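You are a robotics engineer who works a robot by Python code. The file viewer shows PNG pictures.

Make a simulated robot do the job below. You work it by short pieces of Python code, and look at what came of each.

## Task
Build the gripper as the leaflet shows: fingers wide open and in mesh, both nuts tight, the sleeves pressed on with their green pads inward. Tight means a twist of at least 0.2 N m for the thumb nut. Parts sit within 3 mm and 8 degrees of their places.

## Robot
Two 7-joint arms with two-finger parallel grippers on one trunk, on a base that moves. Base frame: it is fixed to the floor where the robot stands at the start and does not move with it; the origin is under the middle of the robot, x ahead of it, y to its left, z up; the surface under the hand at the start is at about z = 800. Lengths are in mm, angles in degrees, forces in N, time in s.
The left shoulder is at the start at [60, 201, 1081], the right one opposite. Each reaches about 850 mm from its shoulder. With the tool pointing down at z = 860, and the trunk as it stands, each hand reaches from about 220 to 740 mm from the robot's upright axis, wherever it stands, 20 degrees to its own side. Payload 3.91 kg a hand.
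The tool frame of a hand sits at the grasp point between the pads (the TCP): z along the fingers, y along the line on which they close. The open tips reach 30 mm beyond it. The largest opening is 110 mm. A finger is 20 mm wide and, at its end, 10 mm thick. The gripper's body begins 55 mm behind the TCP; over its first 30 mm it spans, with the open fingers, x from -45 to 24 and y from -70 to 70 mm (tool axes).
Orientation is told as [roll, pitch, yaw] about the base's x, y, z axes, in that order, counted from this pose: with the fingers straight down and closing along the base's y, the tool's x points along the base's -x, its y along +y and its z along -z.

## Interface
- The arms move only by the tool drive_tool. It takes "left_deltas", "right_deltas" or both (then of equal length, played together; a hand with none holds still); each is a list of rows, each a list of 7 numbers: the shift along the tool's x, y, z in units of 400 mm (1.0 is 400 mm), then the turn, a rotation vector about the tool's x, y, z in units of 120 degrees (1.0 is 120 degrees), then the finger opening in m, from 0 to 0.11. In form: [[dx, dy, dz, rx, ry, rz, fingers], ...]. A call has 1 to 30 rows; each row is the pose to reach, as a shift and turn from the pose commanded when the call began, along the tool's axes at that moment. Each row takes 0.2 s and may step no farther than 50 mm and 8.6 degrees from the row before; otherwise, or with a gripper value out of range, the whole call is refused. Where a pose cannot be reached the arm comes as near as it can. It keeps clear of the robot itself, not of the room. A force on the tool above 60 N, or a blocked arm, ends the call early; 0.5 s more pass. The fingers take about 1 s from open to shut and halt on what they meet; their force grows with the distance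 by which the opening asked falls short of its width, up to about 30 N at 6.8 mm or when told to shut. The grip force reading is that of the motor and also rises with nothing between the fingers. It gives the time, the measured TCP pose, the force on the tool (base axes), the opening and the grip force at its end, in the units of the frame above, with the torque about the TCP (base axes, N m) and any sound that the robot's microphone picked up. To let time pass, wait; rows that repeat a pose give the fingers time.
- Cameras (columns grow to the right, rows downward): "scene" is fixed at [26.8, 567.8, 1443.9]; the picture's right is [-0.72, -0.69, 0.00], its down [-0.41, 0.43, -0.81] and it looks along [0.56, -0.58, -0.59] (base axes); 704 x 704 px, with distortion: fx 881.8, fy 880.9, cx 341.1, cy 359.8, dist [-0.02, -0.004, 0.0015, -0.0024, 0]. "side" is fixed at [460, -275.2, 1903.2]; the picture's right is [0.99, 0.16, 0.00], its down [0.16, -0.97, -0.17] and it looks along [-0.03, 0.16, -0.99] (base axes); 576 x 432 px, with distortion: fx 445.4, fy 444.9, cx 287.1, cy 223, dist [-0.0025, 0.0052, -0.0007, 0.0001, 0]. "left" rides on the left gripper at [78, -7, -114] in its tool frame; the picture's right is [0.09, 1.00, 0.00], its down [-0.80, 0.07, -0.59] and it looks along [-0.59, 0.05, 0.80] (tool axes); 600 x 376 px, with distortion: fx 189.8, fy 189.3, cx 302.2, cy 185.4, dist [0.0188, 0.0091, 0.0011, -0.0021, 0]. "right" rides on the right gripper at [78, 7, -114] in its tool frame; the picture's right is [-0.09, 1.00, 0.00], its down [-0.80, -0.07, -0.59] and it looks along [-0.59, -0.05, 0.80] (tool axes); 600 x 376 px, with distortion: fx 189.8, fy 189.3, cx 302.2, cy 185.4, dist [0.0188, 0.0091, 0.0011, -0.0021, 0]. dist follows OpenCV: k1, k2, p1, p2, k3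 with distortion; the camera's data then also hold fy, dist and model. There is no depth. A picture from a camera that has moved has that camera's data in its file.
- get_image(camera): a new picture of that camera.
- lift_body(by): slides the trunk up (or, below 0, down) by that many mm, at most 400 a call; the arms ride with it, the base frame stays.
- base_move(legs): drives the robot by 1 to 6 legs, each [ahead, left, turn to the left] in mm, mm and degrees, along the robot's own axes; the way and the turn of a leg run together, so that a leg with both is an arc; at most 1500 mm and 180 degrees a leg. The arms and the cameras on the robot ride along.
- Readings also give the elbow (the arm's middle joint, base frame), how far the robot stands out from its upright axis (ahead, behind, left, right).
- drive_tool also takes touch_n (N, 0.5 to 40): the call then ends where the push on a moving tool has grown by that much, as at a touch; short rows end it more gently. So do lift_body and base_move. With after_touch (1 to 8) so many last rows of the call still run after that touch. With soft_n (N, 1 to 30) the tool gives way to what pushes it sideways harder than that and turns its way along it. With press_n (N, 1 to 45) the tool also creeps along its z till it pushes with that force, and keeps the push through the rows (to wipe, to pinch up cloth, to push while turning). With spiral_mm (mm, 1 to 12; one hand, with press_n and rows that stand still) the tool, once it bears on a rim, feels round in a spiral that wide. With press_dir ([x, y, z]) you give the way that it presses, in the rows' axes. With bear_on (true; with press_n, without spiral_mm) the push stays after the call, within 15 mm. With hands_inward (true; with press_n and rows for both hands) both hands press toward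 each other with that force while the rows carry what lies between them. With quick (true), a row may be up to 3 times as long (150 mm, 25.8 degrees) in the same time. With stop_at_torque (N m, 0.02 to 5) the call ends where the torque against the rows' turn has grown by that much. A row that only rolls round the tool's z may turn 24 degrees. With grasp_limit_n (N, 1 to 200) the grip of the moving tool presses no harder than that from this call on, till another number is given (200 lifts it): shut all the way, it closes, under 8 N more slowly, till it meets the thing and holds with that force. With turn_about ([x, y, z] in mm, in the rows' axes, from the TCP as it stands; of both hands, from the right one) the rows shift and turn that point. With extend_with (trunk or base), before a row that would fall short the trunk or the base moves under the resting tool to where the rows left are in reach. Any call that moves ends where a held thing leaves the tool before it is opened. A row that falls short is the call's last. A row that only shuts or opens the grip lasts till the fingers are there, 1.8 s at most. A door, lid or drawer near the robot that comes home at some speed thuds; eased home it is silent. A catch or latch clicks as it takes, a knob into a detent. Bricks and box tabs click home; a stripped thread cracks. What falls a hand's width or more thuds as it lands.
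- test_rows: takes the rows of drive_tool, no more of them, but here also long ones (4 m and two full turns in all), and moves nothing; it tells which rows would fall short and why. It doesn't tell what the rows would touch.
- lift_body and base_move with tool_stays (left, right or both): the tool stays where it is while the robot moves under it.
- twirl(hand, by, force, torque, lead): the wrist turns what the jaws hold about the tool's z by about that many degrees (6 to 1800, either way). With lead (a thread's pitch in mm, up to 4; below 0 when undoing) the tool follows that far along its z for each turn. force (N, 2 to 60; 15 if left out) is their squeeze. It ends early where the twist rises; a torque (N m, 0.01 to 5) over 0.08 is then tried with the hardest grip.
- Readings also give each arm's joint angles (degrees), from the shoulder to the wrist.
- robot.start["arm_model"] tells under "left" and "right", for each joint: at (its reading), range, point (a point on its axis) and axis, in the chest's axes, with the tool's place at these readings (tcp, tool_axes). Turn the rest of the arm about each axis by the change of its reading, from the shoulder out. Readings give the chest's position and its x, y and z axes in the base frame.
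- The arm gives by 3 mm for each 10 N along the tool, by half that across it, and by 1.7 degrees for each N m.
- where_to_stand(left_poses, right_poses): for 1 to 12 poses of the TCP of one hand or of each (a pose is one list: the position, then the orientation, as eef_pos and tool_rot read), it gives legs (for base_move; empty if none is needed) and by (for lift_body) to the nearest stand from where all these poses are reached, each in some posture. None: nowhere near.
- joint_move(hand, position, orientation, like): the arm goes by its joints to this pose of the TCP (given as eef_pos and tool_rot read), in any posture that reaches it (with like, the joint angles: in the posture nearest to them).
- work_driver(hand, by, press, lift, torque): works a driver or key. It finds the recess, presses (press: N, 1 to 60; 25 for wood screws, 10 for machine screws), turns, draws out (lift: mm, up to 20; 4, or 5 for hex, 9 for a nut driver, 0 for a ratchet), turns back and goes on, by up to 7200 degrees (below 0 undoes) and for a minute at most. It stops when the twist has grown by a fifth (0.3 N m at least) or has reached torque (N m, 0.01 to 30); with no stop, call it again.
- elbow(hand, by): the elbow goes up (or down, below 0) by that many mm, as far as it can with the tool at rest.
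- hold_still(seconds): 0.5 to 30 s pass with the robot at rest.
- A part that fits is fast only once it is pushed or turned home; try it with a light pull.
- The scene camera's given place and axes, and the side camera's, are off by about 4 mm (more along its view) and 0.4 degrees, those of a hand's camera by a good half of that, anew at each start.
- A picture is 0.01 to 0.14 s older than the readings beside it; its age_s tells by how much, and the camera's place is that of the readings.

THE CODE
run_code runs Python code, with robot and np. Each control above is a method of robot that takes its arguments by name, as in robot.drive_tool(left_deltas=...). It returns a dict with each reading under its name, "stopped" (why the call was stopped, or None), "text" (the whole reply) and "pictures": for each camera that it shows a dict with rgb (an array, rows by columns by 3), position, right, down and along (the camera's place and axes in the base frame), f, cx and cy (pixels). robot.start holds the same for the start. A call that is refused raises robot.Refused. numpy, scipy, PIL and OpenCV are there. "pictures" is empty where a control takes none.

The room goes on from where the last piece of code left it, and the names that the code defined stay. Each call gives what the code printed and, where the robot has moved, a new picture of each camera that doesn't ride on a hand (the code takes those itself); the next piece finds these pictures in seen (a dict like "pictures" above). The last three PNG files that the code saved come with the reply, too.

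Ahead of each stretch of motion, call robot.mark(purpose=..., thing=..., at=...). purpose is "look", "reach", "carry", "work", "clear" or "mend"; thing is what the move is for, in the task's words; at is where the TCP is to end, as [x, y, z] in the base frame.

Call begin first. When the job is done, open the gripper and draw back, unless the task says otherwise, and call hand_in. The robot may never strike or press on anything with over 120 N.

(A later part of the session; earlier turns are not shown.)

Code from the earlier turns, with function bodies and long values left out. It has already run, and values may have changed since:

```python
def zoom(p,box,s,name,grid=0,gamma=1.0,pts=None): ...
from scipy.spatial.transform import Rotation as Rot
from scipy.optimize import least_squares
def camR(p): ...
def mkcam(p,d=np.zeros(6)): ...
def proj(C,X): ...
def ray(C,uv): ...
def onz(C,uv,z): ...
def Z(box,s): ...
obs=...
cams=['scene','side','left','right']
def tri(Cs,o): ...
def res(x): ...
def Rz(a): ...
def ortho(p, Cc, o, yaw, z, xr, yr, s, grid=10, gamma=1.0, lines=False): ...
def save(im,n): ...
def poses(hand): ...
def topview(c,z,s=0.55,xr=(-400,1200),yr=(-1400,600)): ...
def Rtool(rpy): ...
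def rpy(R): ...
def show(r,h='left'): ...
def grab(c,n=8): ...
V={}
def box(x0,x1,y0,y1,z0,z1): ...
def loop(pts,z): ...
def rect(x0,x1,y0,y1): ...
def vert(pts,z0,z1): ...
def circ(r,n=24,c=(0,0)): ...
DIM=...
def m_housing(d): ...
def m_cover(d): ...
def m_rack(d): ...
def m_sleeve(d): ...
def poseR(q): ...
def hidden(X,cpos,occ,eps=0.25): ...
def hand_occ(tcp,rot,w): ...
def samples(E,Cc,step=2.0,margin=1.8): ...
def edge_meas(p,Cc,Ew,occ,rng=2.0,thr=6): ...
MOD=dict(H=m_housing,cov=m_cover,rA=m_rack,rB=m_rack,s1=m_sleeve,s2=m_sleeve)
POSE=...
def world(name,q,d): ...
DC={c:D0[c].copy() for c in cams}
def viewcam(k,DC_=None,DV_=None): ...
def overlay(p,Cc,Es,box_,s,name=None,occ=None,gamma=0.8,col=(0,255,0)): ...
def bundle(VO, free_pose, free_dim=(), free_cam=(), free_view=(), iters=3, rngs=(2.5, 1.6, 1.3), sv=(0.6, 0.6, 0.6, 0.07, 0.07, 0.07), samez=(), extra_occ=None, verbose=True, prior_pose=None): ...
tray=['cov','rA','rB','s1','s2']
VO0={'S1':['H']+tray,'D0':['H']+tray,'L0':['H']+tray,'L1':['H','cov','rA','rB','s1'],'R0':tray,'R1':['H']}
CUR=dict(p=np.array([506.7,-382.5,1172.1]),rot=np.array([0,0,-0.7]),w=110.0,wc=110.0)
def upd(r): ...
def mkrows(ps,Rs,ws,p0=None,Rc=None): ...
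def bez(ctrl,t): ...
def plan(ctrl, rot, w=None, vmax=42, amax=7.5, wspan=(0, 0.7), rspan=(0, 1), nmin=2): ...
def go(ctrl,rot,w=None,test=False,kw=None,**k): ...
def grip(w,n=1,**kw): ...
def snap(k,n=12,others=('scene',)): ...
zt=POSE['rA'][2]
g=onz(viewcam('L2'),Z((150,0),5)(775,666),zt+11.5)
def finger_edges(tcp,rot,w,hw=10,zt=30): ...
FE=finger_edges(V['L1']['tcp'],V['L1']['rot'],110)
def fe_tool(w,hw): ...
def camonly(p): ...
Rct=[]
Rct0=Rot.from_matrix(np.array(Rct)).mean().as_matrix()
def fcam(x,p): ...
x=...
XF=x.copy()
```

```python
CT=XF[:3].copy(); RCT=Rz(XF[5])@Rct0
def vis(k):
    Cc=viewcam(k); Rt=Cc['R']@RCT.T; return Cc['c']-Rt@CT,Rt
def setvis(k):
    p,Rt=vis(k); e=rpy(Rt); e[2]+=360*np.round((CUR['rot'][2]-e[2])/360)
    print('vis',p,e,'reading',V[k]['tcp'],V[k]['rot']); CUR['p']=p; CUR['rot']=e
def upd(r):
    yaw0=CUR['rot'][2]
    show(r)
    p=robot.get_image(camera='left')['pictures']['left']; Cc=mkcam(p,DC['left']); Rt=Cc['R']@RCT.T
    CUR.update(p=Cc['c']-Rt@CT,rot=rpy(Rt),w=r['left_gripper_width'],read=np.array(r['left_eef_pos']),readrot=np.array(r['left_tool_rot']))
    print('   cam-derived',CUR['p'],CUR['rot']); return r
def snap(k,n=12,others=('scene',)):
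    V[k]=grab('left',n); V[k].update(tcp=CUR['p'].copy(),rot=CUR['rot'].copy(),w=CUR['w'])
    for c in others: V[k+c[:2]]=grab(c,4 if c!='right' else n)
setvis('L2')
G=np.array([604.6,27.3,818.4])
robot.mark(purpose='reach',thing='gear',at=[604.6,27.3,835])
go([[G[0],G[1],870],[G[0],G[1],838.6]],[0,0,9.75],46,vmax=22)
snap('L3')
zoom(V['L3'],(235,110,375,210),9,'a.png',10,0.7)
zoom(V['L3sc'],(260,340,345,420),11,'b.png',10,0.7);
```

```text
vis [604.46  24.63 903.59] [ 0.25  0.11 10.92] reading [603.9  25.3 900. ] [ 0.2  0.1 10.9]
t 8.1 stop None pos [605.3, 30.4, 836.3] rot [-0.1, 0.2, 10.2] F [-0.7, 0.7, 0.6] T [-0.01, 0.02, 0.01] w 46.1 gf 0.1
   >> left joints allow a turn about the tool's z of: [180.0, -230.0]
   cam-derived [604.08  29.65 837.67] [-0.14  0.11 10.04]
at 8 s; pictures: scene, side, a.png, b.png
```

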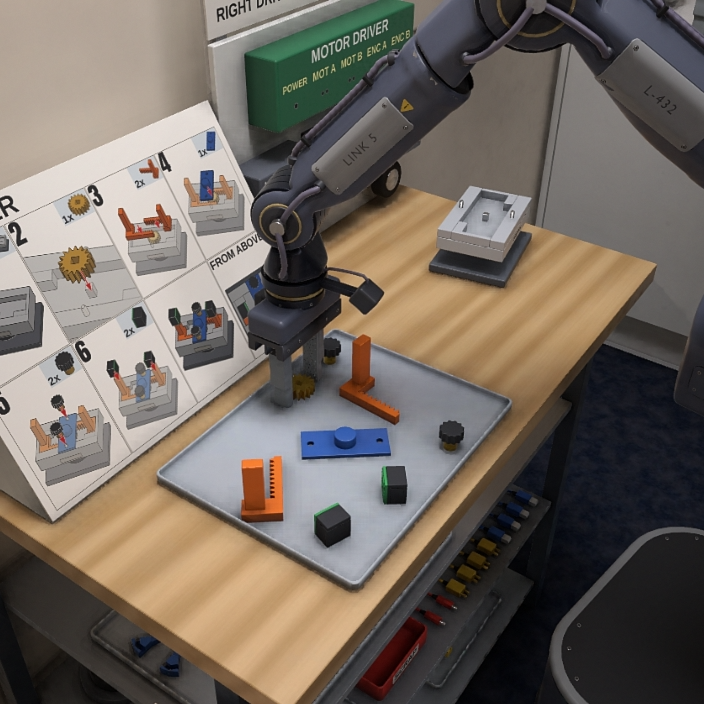

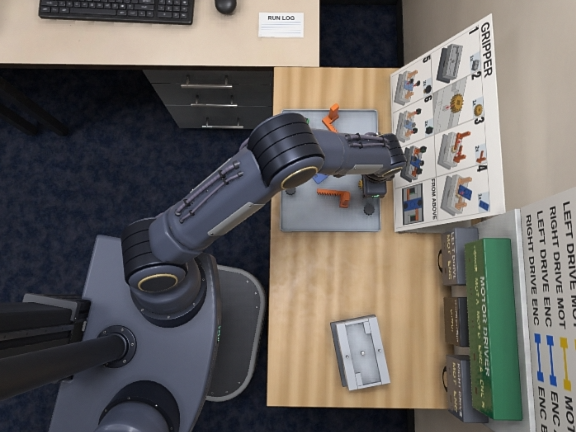

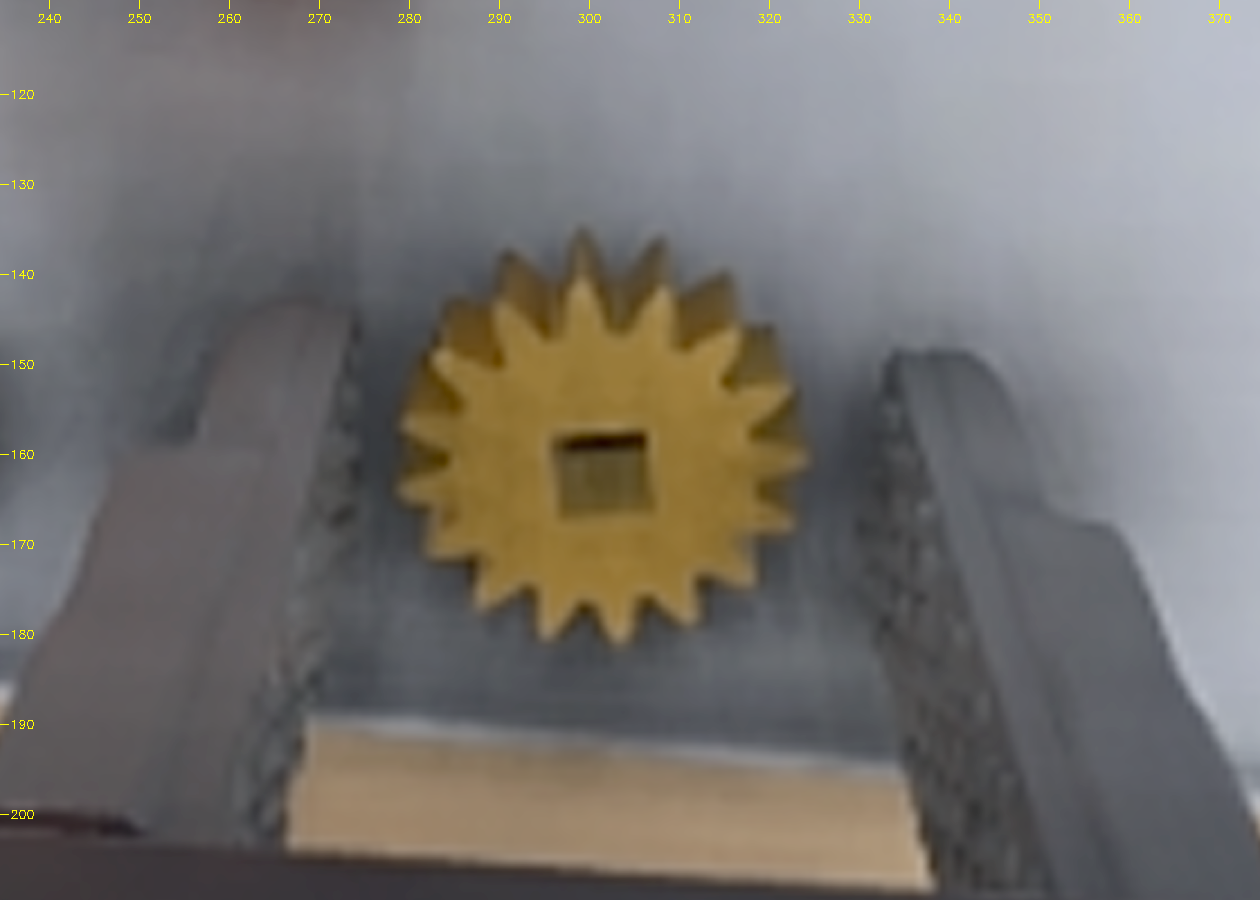

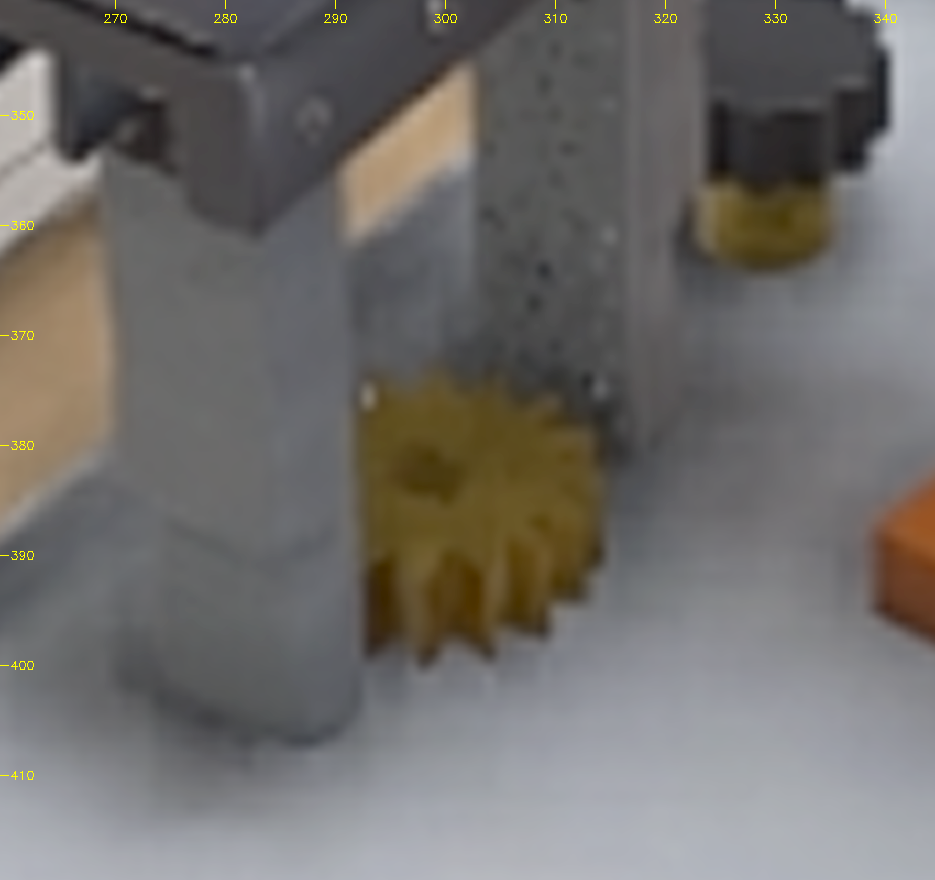

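```python
DIM.update(gt=11.5,gw0=2.15,gw1=0.55,gh=4.2)
def m_gear(d):  # origin at the bottom centre; a tooth and a face of the hole along +x
    E=[]
    for k in range(16):
        R=Rz(22.5*k)
        for sg in(1,-1): E.append((R@[13.3,sg*d['gw0'],d['gt']],R@[18,sg*d['gw1'],d['gt']]))
    E=list(E)+loop(rect(-d['gh'],d['gh'],-d['gh'],d['gh']),d['gt'])
    return np.array(E,float),[box(-12,12,-12,12,0,d['gt'])]
MOD['g']=m_gear; POSE['g']=np.array([604.7,27.3,POSE['rA'][2],21.0])
VO0['L3']=['cov','rA','rB','g']; VO0['L2']=['cov','rA','rB','g']; VO0['S1']=['H']+tray+['g']
M=bundle(VO0,{o:range(4) for o in POSE},['gt','gw0','gw1','gh'],cams,['L0','L1','L2','L3','R0','R1'],iters=3,rngs=(3,1.5,1.3),samez=tray+['g'],sv=(1,1,1,0.1,0.1,0.1))
for k in ['L0','L1','L2','L3']:
    p,Rt=vis(k); print(k,p,rpy(Rt),V[k]['tcp'],V[k]['rot'])
overlay(V['L3'],viewcam('L3'),[world(o,POSE[o],DIM)[0] for o in VO0['L3']],(150,0,500,210),5,'a.png');
```

```text
{'S1:H': (264, 0.09), 'S1:cov': (130, 0.12), 'S1:rA': (161, 0.08), 'S1:rB': (106, 0.14), 'S1:s1': (57, 0.14), 'S1:s2': (67, 0.07), 'S1:g': (11, 0.1), 'D0:H': (92, 0.1), 'D0:cov': (23, 0.05), 'D0:rA': (24, 0.19), 'D0:rB': (21, 0.08), 'D0:s1': (20, 0.13), 'D0:s2': (16, 0.1), 'L0:H': (83, 0.07), 'L0:cov': (22, 0.05), 'L0:rA': (20, 0.1), 'L0:rB': (12, 0.11), 'L0:s1': (20, 0.07), 'L0:s2': (21, 0.05), 'L1:H': (200, 0.08), 'L1:cov': (27, 0.07), 'L1:rA': (61, 0.08), 'L1:rB': (110, 0.09), 'L1:s1': (57, 0.08), 'R0:cov': (27, 0.04), 'R0:rA': (64, 0.14), 'R0:rB': (141, 0.11), 'R0:s1': (52, 0.1), 'R0:s2': (35, 0.13), 'R1:H': (376, 0.09), 'L2:cov': (63, 0.07), 'L2:rA': (96, 0.37), 'L2:rB': (295, 0.07), 'L2:g': (37, 0.06), 'L3:cov': (192, 0.16), 'L3:rA': (196, 0.22), 'L3:rB': (203, 0.04), 'L3:g': (68, 0.05)}
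H [ 641.09 -374.9   872.26  -70.59] sd [1.45 1.35 1.48 0.12]
cov [502.96  58.69 806.94 -42.55] sd [1.36 1.27 1.42 0.13]
rA [557.13 -24.93 806.93   3.68] sd [1.35 1.29 1.42 0.2 ]
rB [496.64 192.03 806.93 137.63] sd [1.4  1.28 1.43 0.12]
s1 [ 416.78   77.03  806.93 -133.74] sd [1.35 1.26 1.42 0.72]
s2 [423.77 158.87 806.94 168.69] sd [1.38 1.27 1.42 0.81]
g [604.2   27.64 806.93  20.62] sd [1.37 1.31 1.43 0.28]
{'gt': 11.66, 'gw0': 2.05, 'gw1': 0.69, 'gh': 4.1}
scene [-1.23  1.66 -1.56 -0.56  0.24 -0.12] sd [1.77 1.6  1.65 0.06 0.09 0.08]
side [-0.72  1.65  0.26 -0.17 -0.25  0.07] sd [2.56 2.51 1.72 0.13 0.14 0.1 ]
left [-1.16  1.11  0.83 -0.22  0.15  0.09] sd [1.3  1.29 1.51 0.07 0.08 0.09]
right [ 0.92 -0.28 -0.97  0.07  0.05 -0.  ] sd [1.34 1.45 1.69 0.11 0.12 0.11]
L0 [-0.57  0.3  -0.   -0.03 -0.04 -0.06]
L1 [-0.28 -0.22  0.23 -0.   -0.07 -0.01]
L2 [ 1.18 -0.29 -0.05  0.01  0.04  0.08]
L3 [-0.62  0.48 -0.05 -0.03  0.11  0.01]
R0 [ 0.42 -0.07 -0.6  -0.    0.04  0.03]
R1 [-0.19 -0.    0.45  0.02 -0.03 -0.03]
L0 [ 372.56   60.99 1175.14] [ 0.15 -0.04 -0.01] [ 372.    61.9 1172.4] [0.1 0.1 0. ]
L1 [ 507.74 -384.25 1175.06] [ 0.09  0.01 -0.84] [ 506.7 -382.5 1172.1] [ 0.   0.  -0.7]
L2 [604.14  25.02 902.64] [ 0.42  0.06 10.89] [603.9  25.3 900. ] [ 0.2  0.1 10.9]
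L3 [604.46  29.12 837.66] [ 0.08  0.04 10.12] [604.08  29.65 837.67] [-0.14  0.11 10.04]
at 8 s; pictures: a.png
```

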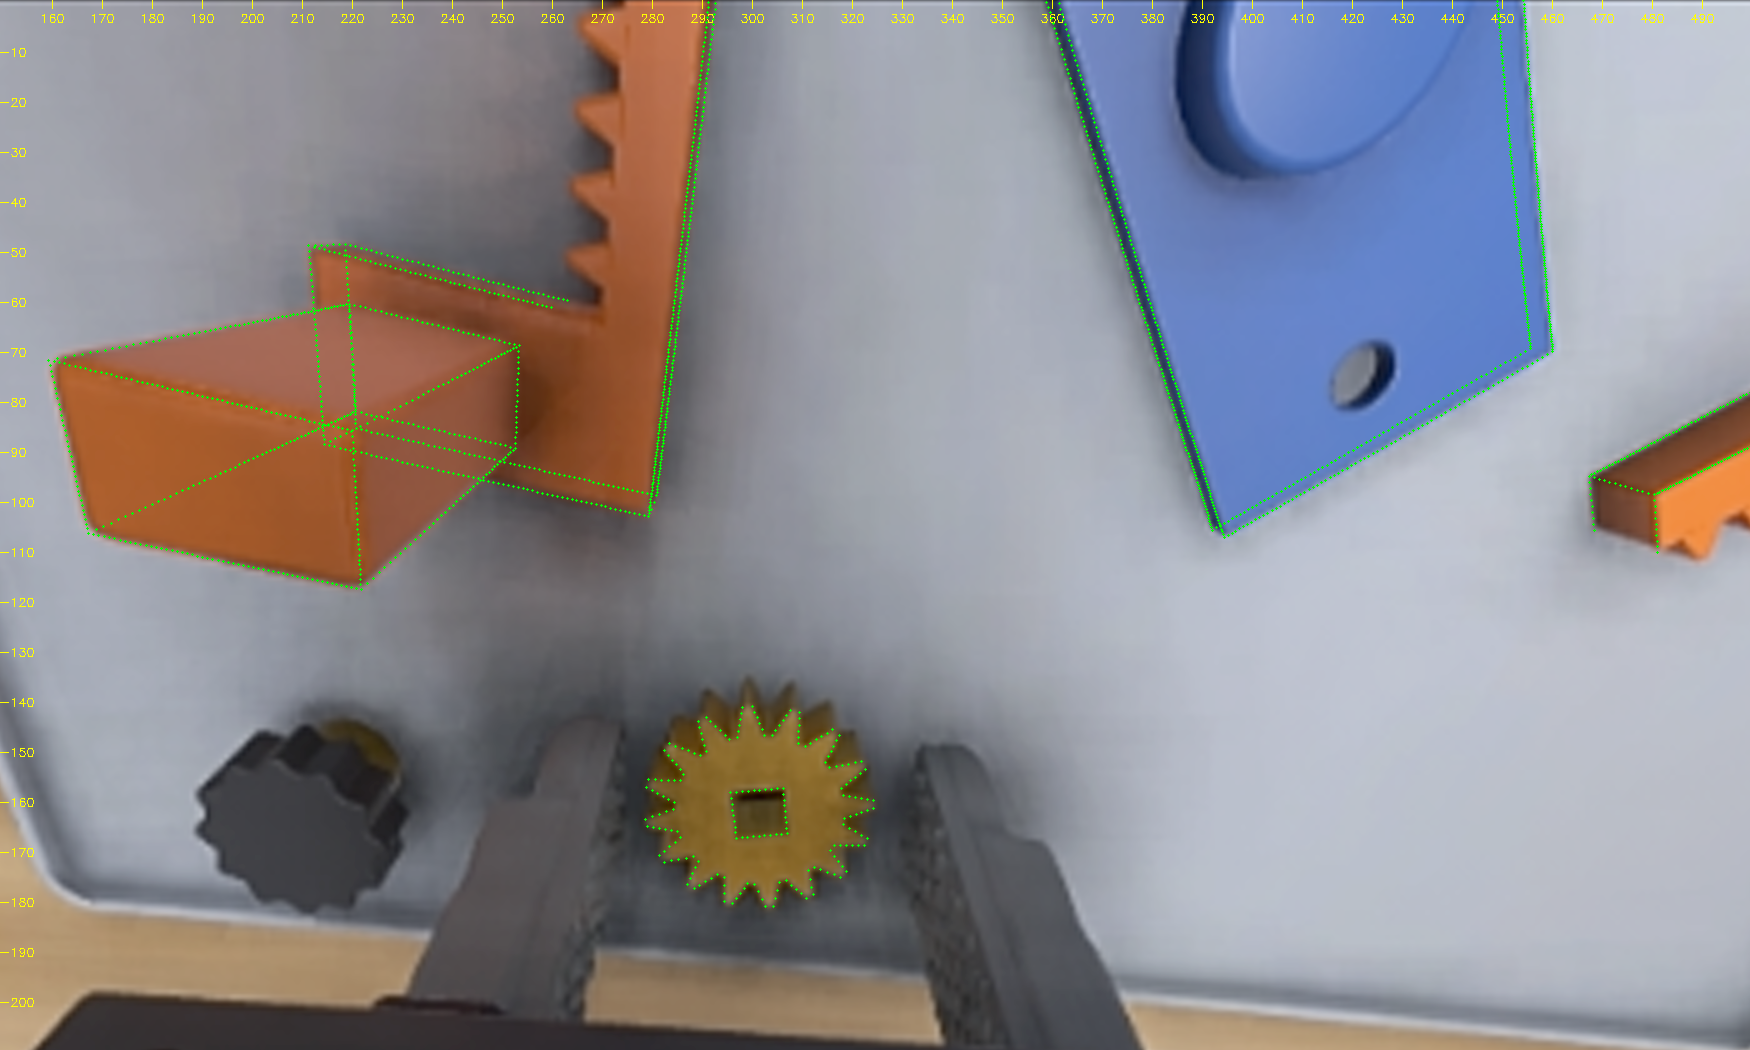

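```python
def recal():
    global RCT,CT
    pc=RCT.T@(-CT)+0  # tcp in camera axes
    tip=RCT.T@(np.array([0,0,24.])-CT)
    Rs=[Rtool(V[k]['rot']).T@mkcam(V[k],DC['left'])['R'] for k in ['L0','L1','L2']]
    RCT=Rot.from_matrix(np.array(Rs)).mean().as_matrix(); CT=np.array([0,0,24.])-RCT@tip; print('CT',CT)
recal()
CMD=dict(p=np.array([604.7,28.9,837.9]),rot=np.array([0,0,9.9]))
def plan(ctrl,rot,w=None,vmax=42,amax=7.5,wspan=(0,0.7),rspan=(0,1),nmin=2):
    w=CUR['wc'] if w is None else w
    t=np.linspace(0,1,400); B=bez([CMD['p']]+list(ctrl),t); sl=np.r_[0,np.cumsum(np.linalg.norm(np.diff(B,axis=0),axis=1))]; L=max(sl[-1],1e-6)
    r0=CMD['rot'].copy(); r1=np.array(rot,float)
    for n in range(nmin,61):
        u=np.arange(n+1)/n; k=min(0.3,2.5/n) if n>3 else 0.3
        uu=np.linspace(0,1,1001); v=np.minimum(1,np.minimum(uu,1-uu)/k+0.08); cs=np.r_[0,np.cumsum((v[1:]+v[:-1])/2)]; s=np.interp(u,uu,cs/cs[-1])
        ps=np.stack([np.interp(s*L,sl,B[:,i]) for i in range(3)],1) if sl[-1]>1e-6 else np.repeat(B[:1],n+1,0)
        sr=np.clip((s-rspan[0])/(rspan[1]-rspan[0]),0,1); Rs=[Rtool(r0+(r1-r0)*a) for a in sr]
        da=max(np.degrees(Rot.from_matrix(a.T@b).magnitude()) for a,b in zip(Rs[:-1],Rs[1:]))
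        if np.linalg.norm(np.diff(ps,axis=0),axis=1).max()<=vmax and da<=amax: break
    ws=CUR['wc']+(w-CUR['wc'])*np.clip((s-wspan[0])/(wspan[1]-wspan[0]),0,1)
    return ps[1:],Rs[1:],ws[1:]
def run(ps,Rs,ws,kw=None):
    rows=mkrows(ps,Rs,ws,CMD['p'],Rtool(CMD['rot']))
    r=robot.drive_tool(left_deltas=rows,**(kw or {})); CUR['wc']=float(ws[-1]); upd(r)
    if r['stopped'] or (kw and ('press_n' in kw or 'soft_n' in kw)):
        CMD.update(p=CUR['p'].copy(),rot=CUR['rot'].copy()); print('   CMD reset to measured')
    else:
        CMD.update(p=np.array(ps[-1],float),rot=rpy(Rs[-1])); print('   err vs cmd',CUR['p']-CMD['p'],CUR['rot']-CMD['rot'])
    return r
def go(ctrl,rot,w=None,test=False,kw=None,**k):
    ps,Rs,ws=plan(ctrl,rot,w,**k); assert len(ps)<=30,len(ps)
    if test:
        print(len(ps),robot.test_rows(left_deltas=mkrows(ps,Rs,ws,CMD['p'],Rtool(CMD['rot'])))['text']); return ps
    return run(ps,Rs,ws,kw)
def HP(x,y,z=0):
    q=POSE['H']; return q[:3]+Rz(q[3])@np.array([x,y,z],float)
def toH(p):
    q=POSE['H']; return Rz(q[3]).T@(np.array(p[:3])-q[:3])
grip(22)
snap('L4')
zoom(V['L4'],(235,110,375,210),9,'a.png',10,0.7)
tgt=HP(0,0,30+52)
ps=go([CMD['p']+[0,0,130],tgt+[-10,120,50],tgt],[0,0,21],test=True); print(ps)
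```

```text
CT [  74.92   -7.78 -112.02]
t 8.8 stop None pos [604.5, 28.9, 836.0] rot [-0.2, 0.3, 10.2] F [0.0, -0.7, 0.2] T [-0.05, -0.03, 0.0] w 34.2 gf 30.1
   >> left joints allow a turn about the tool's z of: [180.0, -230.0]
   cam-derived [604.06  28.84 837.41] [-0.17  0.18 10.1 ]
14 every row is in reach
[[ 604.76   28.2   848.91]
 [ 605.47   20.64  874.5 ]
 [ 607.59   -2.25  905.37]
 [ 610.5   -33.77  928.73]
 [ 613.75  -69.12  945.79]
 [ 617.17 -106.36  958.2 ]
 [ 620.66 -144.62  966.96]
 [ 624.19 -183.46  972.62]
 [ 627.73 -222.62  975.44]
 [ 631.25 -261.87  975.43]
 [ 634.72 -301.01  972.32]
 [ 638.04 -338.97  965.63]
 [ 640.23 -364.62  958.2 ]
 [ 641.09 -374.9   954.26]]
at 9 s; pictures: scene, side, a.png
```

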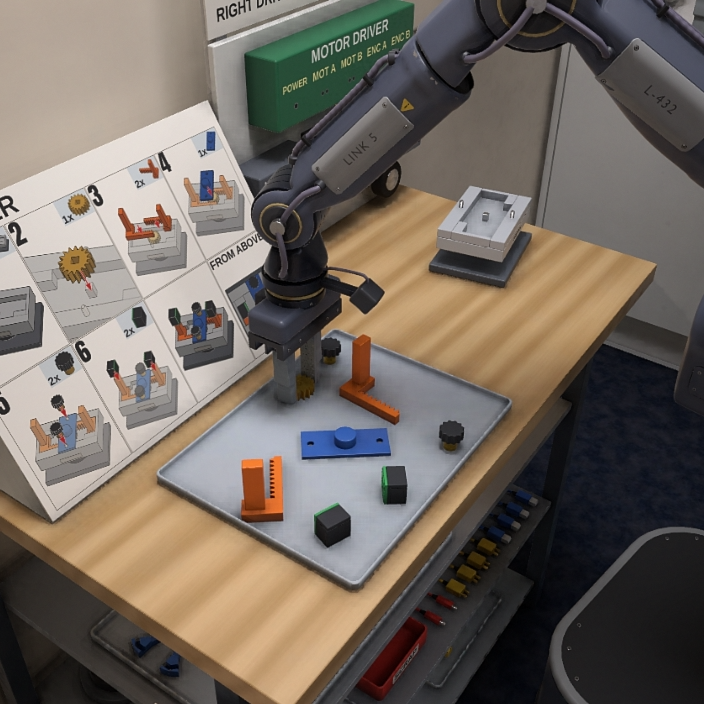

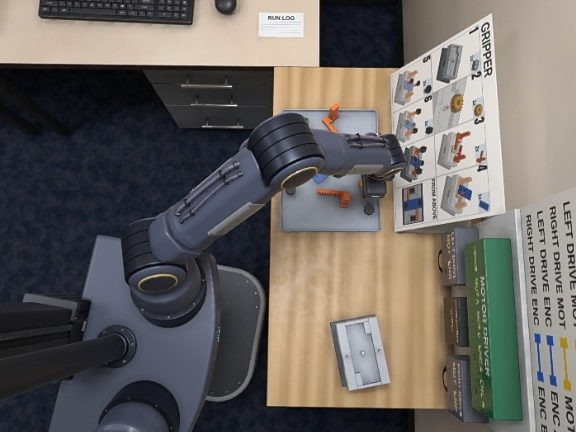

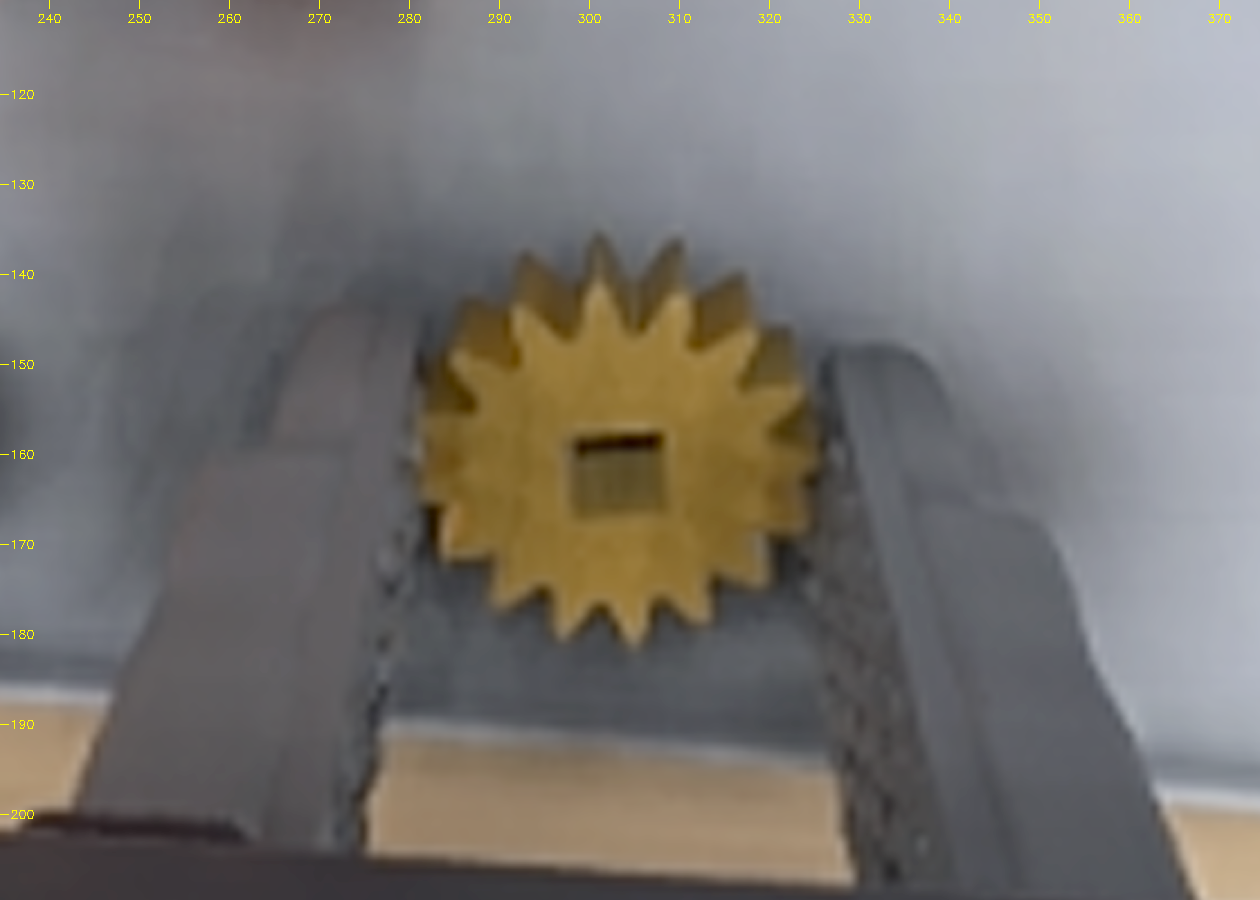

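```python
robot.mark(purpose='carry',thing='gear',at=[641,-375,888])
go([CMD['p']+[0,0,130],tgt+[-10,120,50],tgt],[0,0,21])
snap('L5',16,('scene','right'))
zoom(V['L5'],(210,70,400,200),8,'a.png',10,0.8)
zoom(V['L5'],(285,112,325,152),28,'b.png',5,1.0);
```

```text
t 11.4 stop stopped in row 11 (left hand): the held thing left the tool; the commanded pose is now the measured one pos [628.5, -241.5, 974.9] rot [0.1, 0.1, 17.6] F [-0.7, 0.3, -0.3] T [-0.01, 0.03, -0.03] w 22.3 gf 0.2
   >> left joints allow a turn about the tool's z of: [230.0, -200.0]
   >> heard: thud
   >> stopped in row 11 (left hand): the held thing left the tool; the commanded pose is now the measured one
   cam-derived [ 628.66 -240.83  978.73] [ 0.17  0.12 17.44]
   CMD reset to measured
at 11 s; pictures: scene, side, a.png, b.png
```

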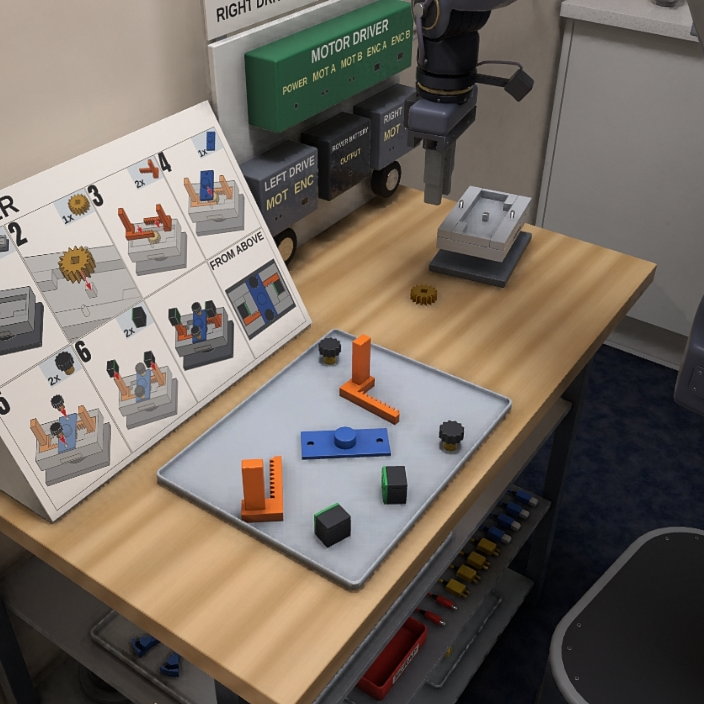

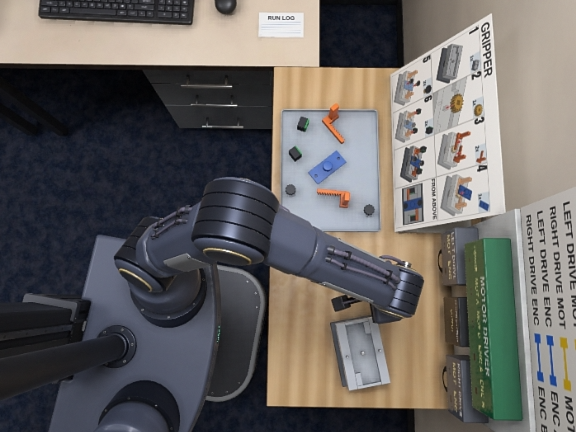

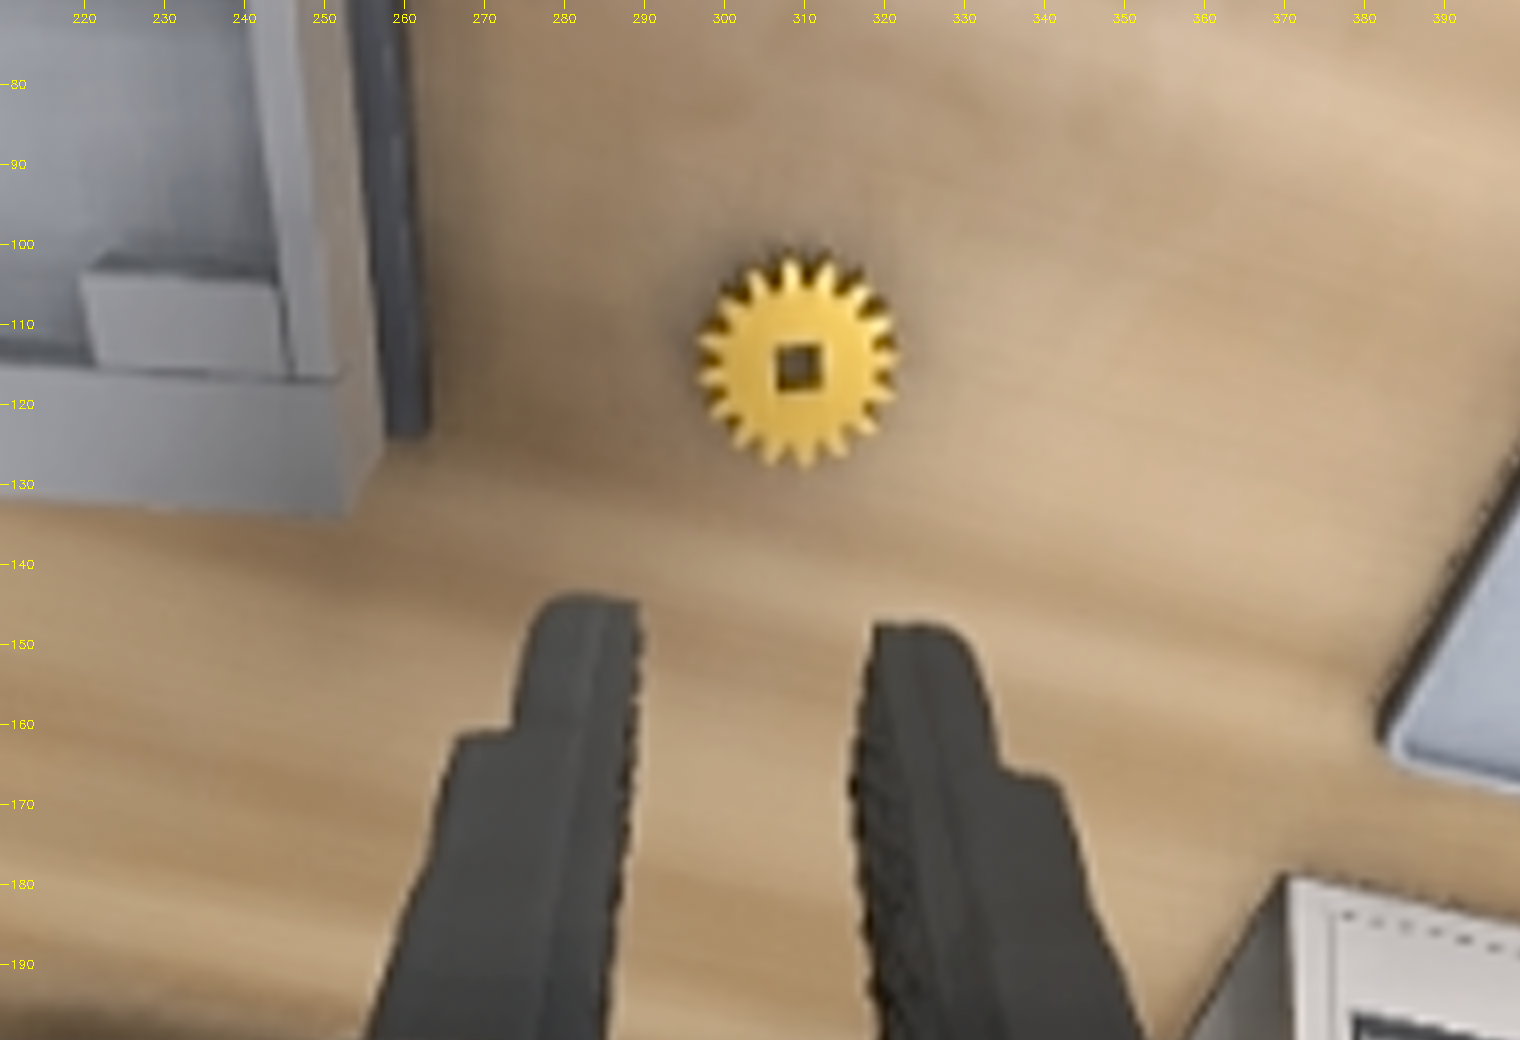

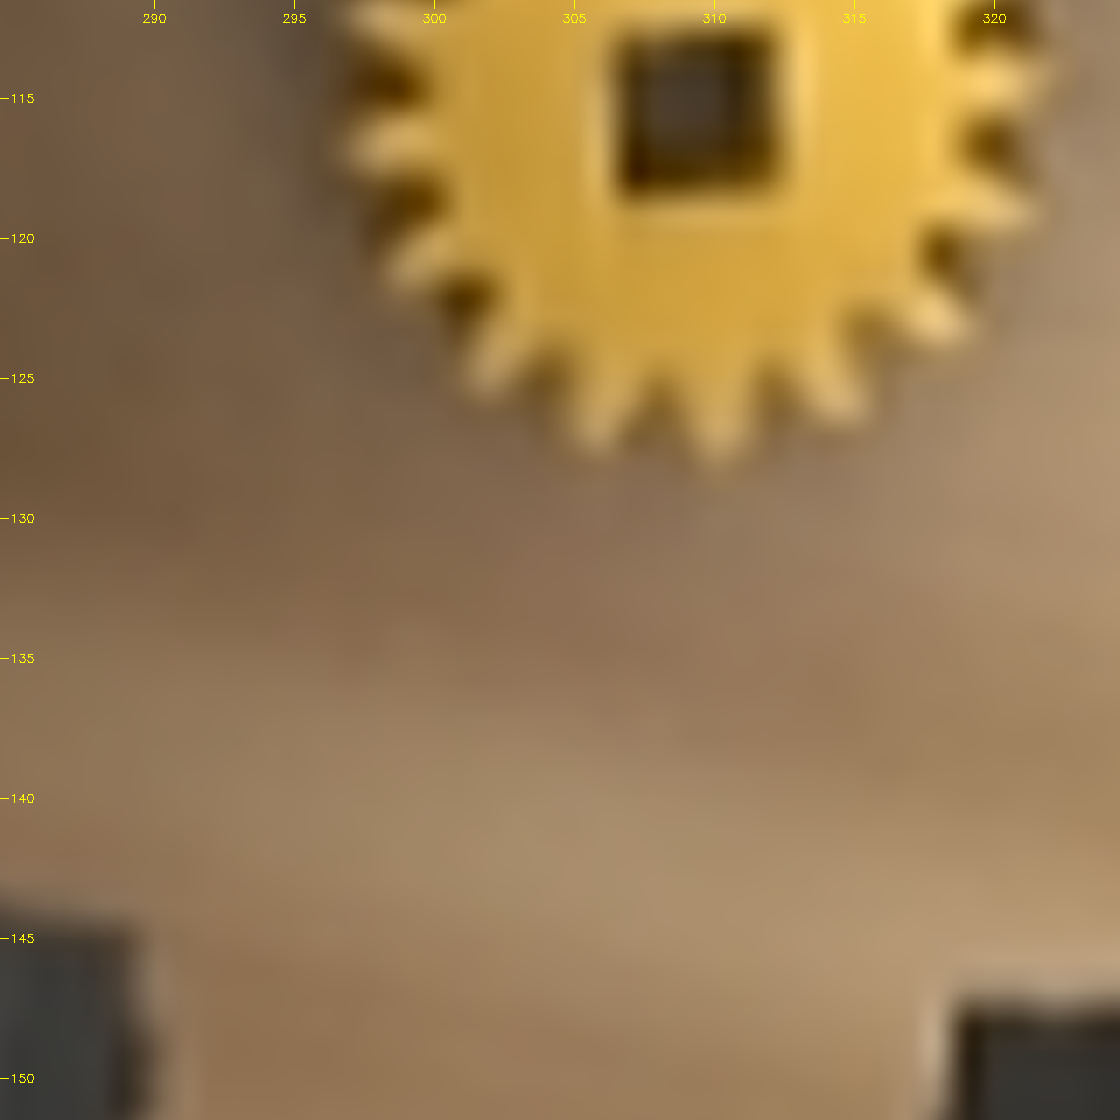

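```python
POSE['g0']=POSE['g'].copy(); MOD['g0']=m_gear
for k in VO0: VO0[k]=[('g0' if o=='g' else o) for o in VO0[k]]
o={'L5':Z((210,70),8)(798,367)}
g=onz(viewcam('L5'),o['L5'],804+11.6); print(g)
POSE['g']=np.array([g[0],g[1],804.,28.0])
VO0['L5']=['H','g']; VO0['L5sc']=['g']
M=bundle(VO0,{o:range(4) for o in POSE},['hL','hW','pL','pW','bx','by','hH','pD'],cams,['L0','L1','L2','L3','L5','R0','R1'],iters=3,rngs=(2,1.5,1.3),samez=tray+['g0'],sv=(0.8,0.8,0.8,0.1,0.1,0.1))
recal(); setvis('L5')
overlay(V['L5'],viewcam('L5'),[world(o,POSE[o],DIM)[0] for o in VO0['L5']],(40,0,360,170),5,'a.png',[world('H',POSE['H'],DIM)[1]]);
q=POSE['H']
save(np.hstack([ortho(V[k],viewcam(k),q,q[3],q[2]-1.5,(-16,16),(-16,16),24,2,1.0) for k in ['L5','L5ri']]),'b.png')
zoom(V['L5'],(120,45,200,105),16,'c.png',5);
```

```text
[ 629.66 -229.29  815.6 ]
{'S1:H': (288, 0.09), 'S1:cov': (130, 0.12), 'S1:rA': (161, 0.08), 'S1:rB': (106, 0.14), 'S1:s1': (57, 0.14), 'S1:s2': (67, 0.07), 'S1:g0': (11, 0.09), 'D0:H': (92, 0.09), 'D0:cov': (23, 0.05), 'D0:rA': (24, 0.18), 'D0:rB': (21, 0.09), 'D0:s1': (20, 0.13), 'D0:s2': (16, 0.1), 'L0:H': (85, 0.06), 'L0:cov': (22, 0.06), 'L0:rA': (20, 0.09), 'L0:rB': (12, 0.1), 'L0:s1': (20, 0.06), 'L0:s2': (21, 0.04), 'L1:H': (200, 0.08), 'L1:cov': (27, 0.07), 'L1:rA': (61, 0.08), 'L1:rB': (110, 0.09), 'L1:s1': (57, 0.08), 'R0:cov': (27, 0.04), 'R0:rA': (64, 0.14), 'R0:rB': (141, 0.1), 'R0:s1': (52, 0.11), 'R0:s2': (35, 0.14), 'R1:H': (376, 0.09), 'L2:cov': (63, 0.07), 'L2:rA': (96, 0.4), 'L2:rB': (295, 0.07), 'L2:g0': (37, 0.07), 'L3:cov': (192, 0.16), 'L3:rA': (195, 0.22), 'L3:rB': (202, 0.04), 'L3:g0': (68, 0.05), 'L5:H': (595, 0.1), 'L5:g': (8, 0.03), 'L5sc:g': (4, 0.16)}
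H [ 640.95 -374.87  872.37  -70.67] sd [1.38 1.26 1.45 0.1 ]
cov [502.95  58.66 806.96 -42.56] sd [1.29 1.2  1.41 0.13]
rA [557.11 -24.95 806.96   3.68] sd [1.28 1.2  1.41 0.2 ]
rB [496.64 192.01 806.96 137.63] sd [1.31 1.21 1.41 0.11]
s1 [ 416.78   77.03  806.96 -133.75] sd [1.28 1.2  1.41 0.72]
s2 [423.78 158.86 806.96 168.68] sd [1.3  1.2  1.41 0.81]
g [ 630.08 -228.9   803.05   27.58] sd [1.43 1.32 1.57 9.  ]
g0 [604.19  27.62 806.96  20.62] sd [1.3  1.22 1.41 0.28]
{'hL': 72.85, 'hW': 46.72, 'pL': 66.96, 'pW': 27.3, 'bx': 40.14, 'by': 14.42, 'hH': 29.64, 'pD': 11.69}
scene [-1.39  1.63 -1.45 -0.56  0.25 -0.12] sd [1.69 1.57 1.6  0.06 0.08 0.08]
side [-0.78  1.56  0.25 -0.17 -0.25  0.08] sd [2.55 2.51 1.75 0.13 0.14 0.09]
left [-1.19  1.14  0.82 -0.22  0.16  0.08] sd [1.22 1.23 1.45 0.07 0.07 0.08]
right [ 0.91 -0.23 -0.95  0.1   0.05  0.01] sd [1.31 1.41 1.65 0.11 0.12 0.1 ]
L0 [-0.48  0.2   0.05 -0.03 -0.05 -0.05]
L1 [-0.2  -0.24  0.21  0.01 -0.09  0.01]
L2 [ 1.14 -0.31 -0.03  0.02  0.04  0.1 ]
L3 [-0.61  0.43 -0.06 -0.03  0.1   0.02]
L5 [-0.04  0.1  -0.09 -0.01  0.04 -0.06]
R0 [ 0.35 -0.04 -0.42 -0.01  0.05  0.02]
R1 [-0.2   0.    0.33  0.03 -0.04 -0.01]
CT [  74.93   -7.8  -112.02]
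vis [ 628.72 -240.76  978.91] [ 0.16  0.1  17.51] reading [ 628.66 -240.83  978.73] [ 0.17  0.12 17.44]
at 11 s; pictures: a.png, b.png, c.png
```

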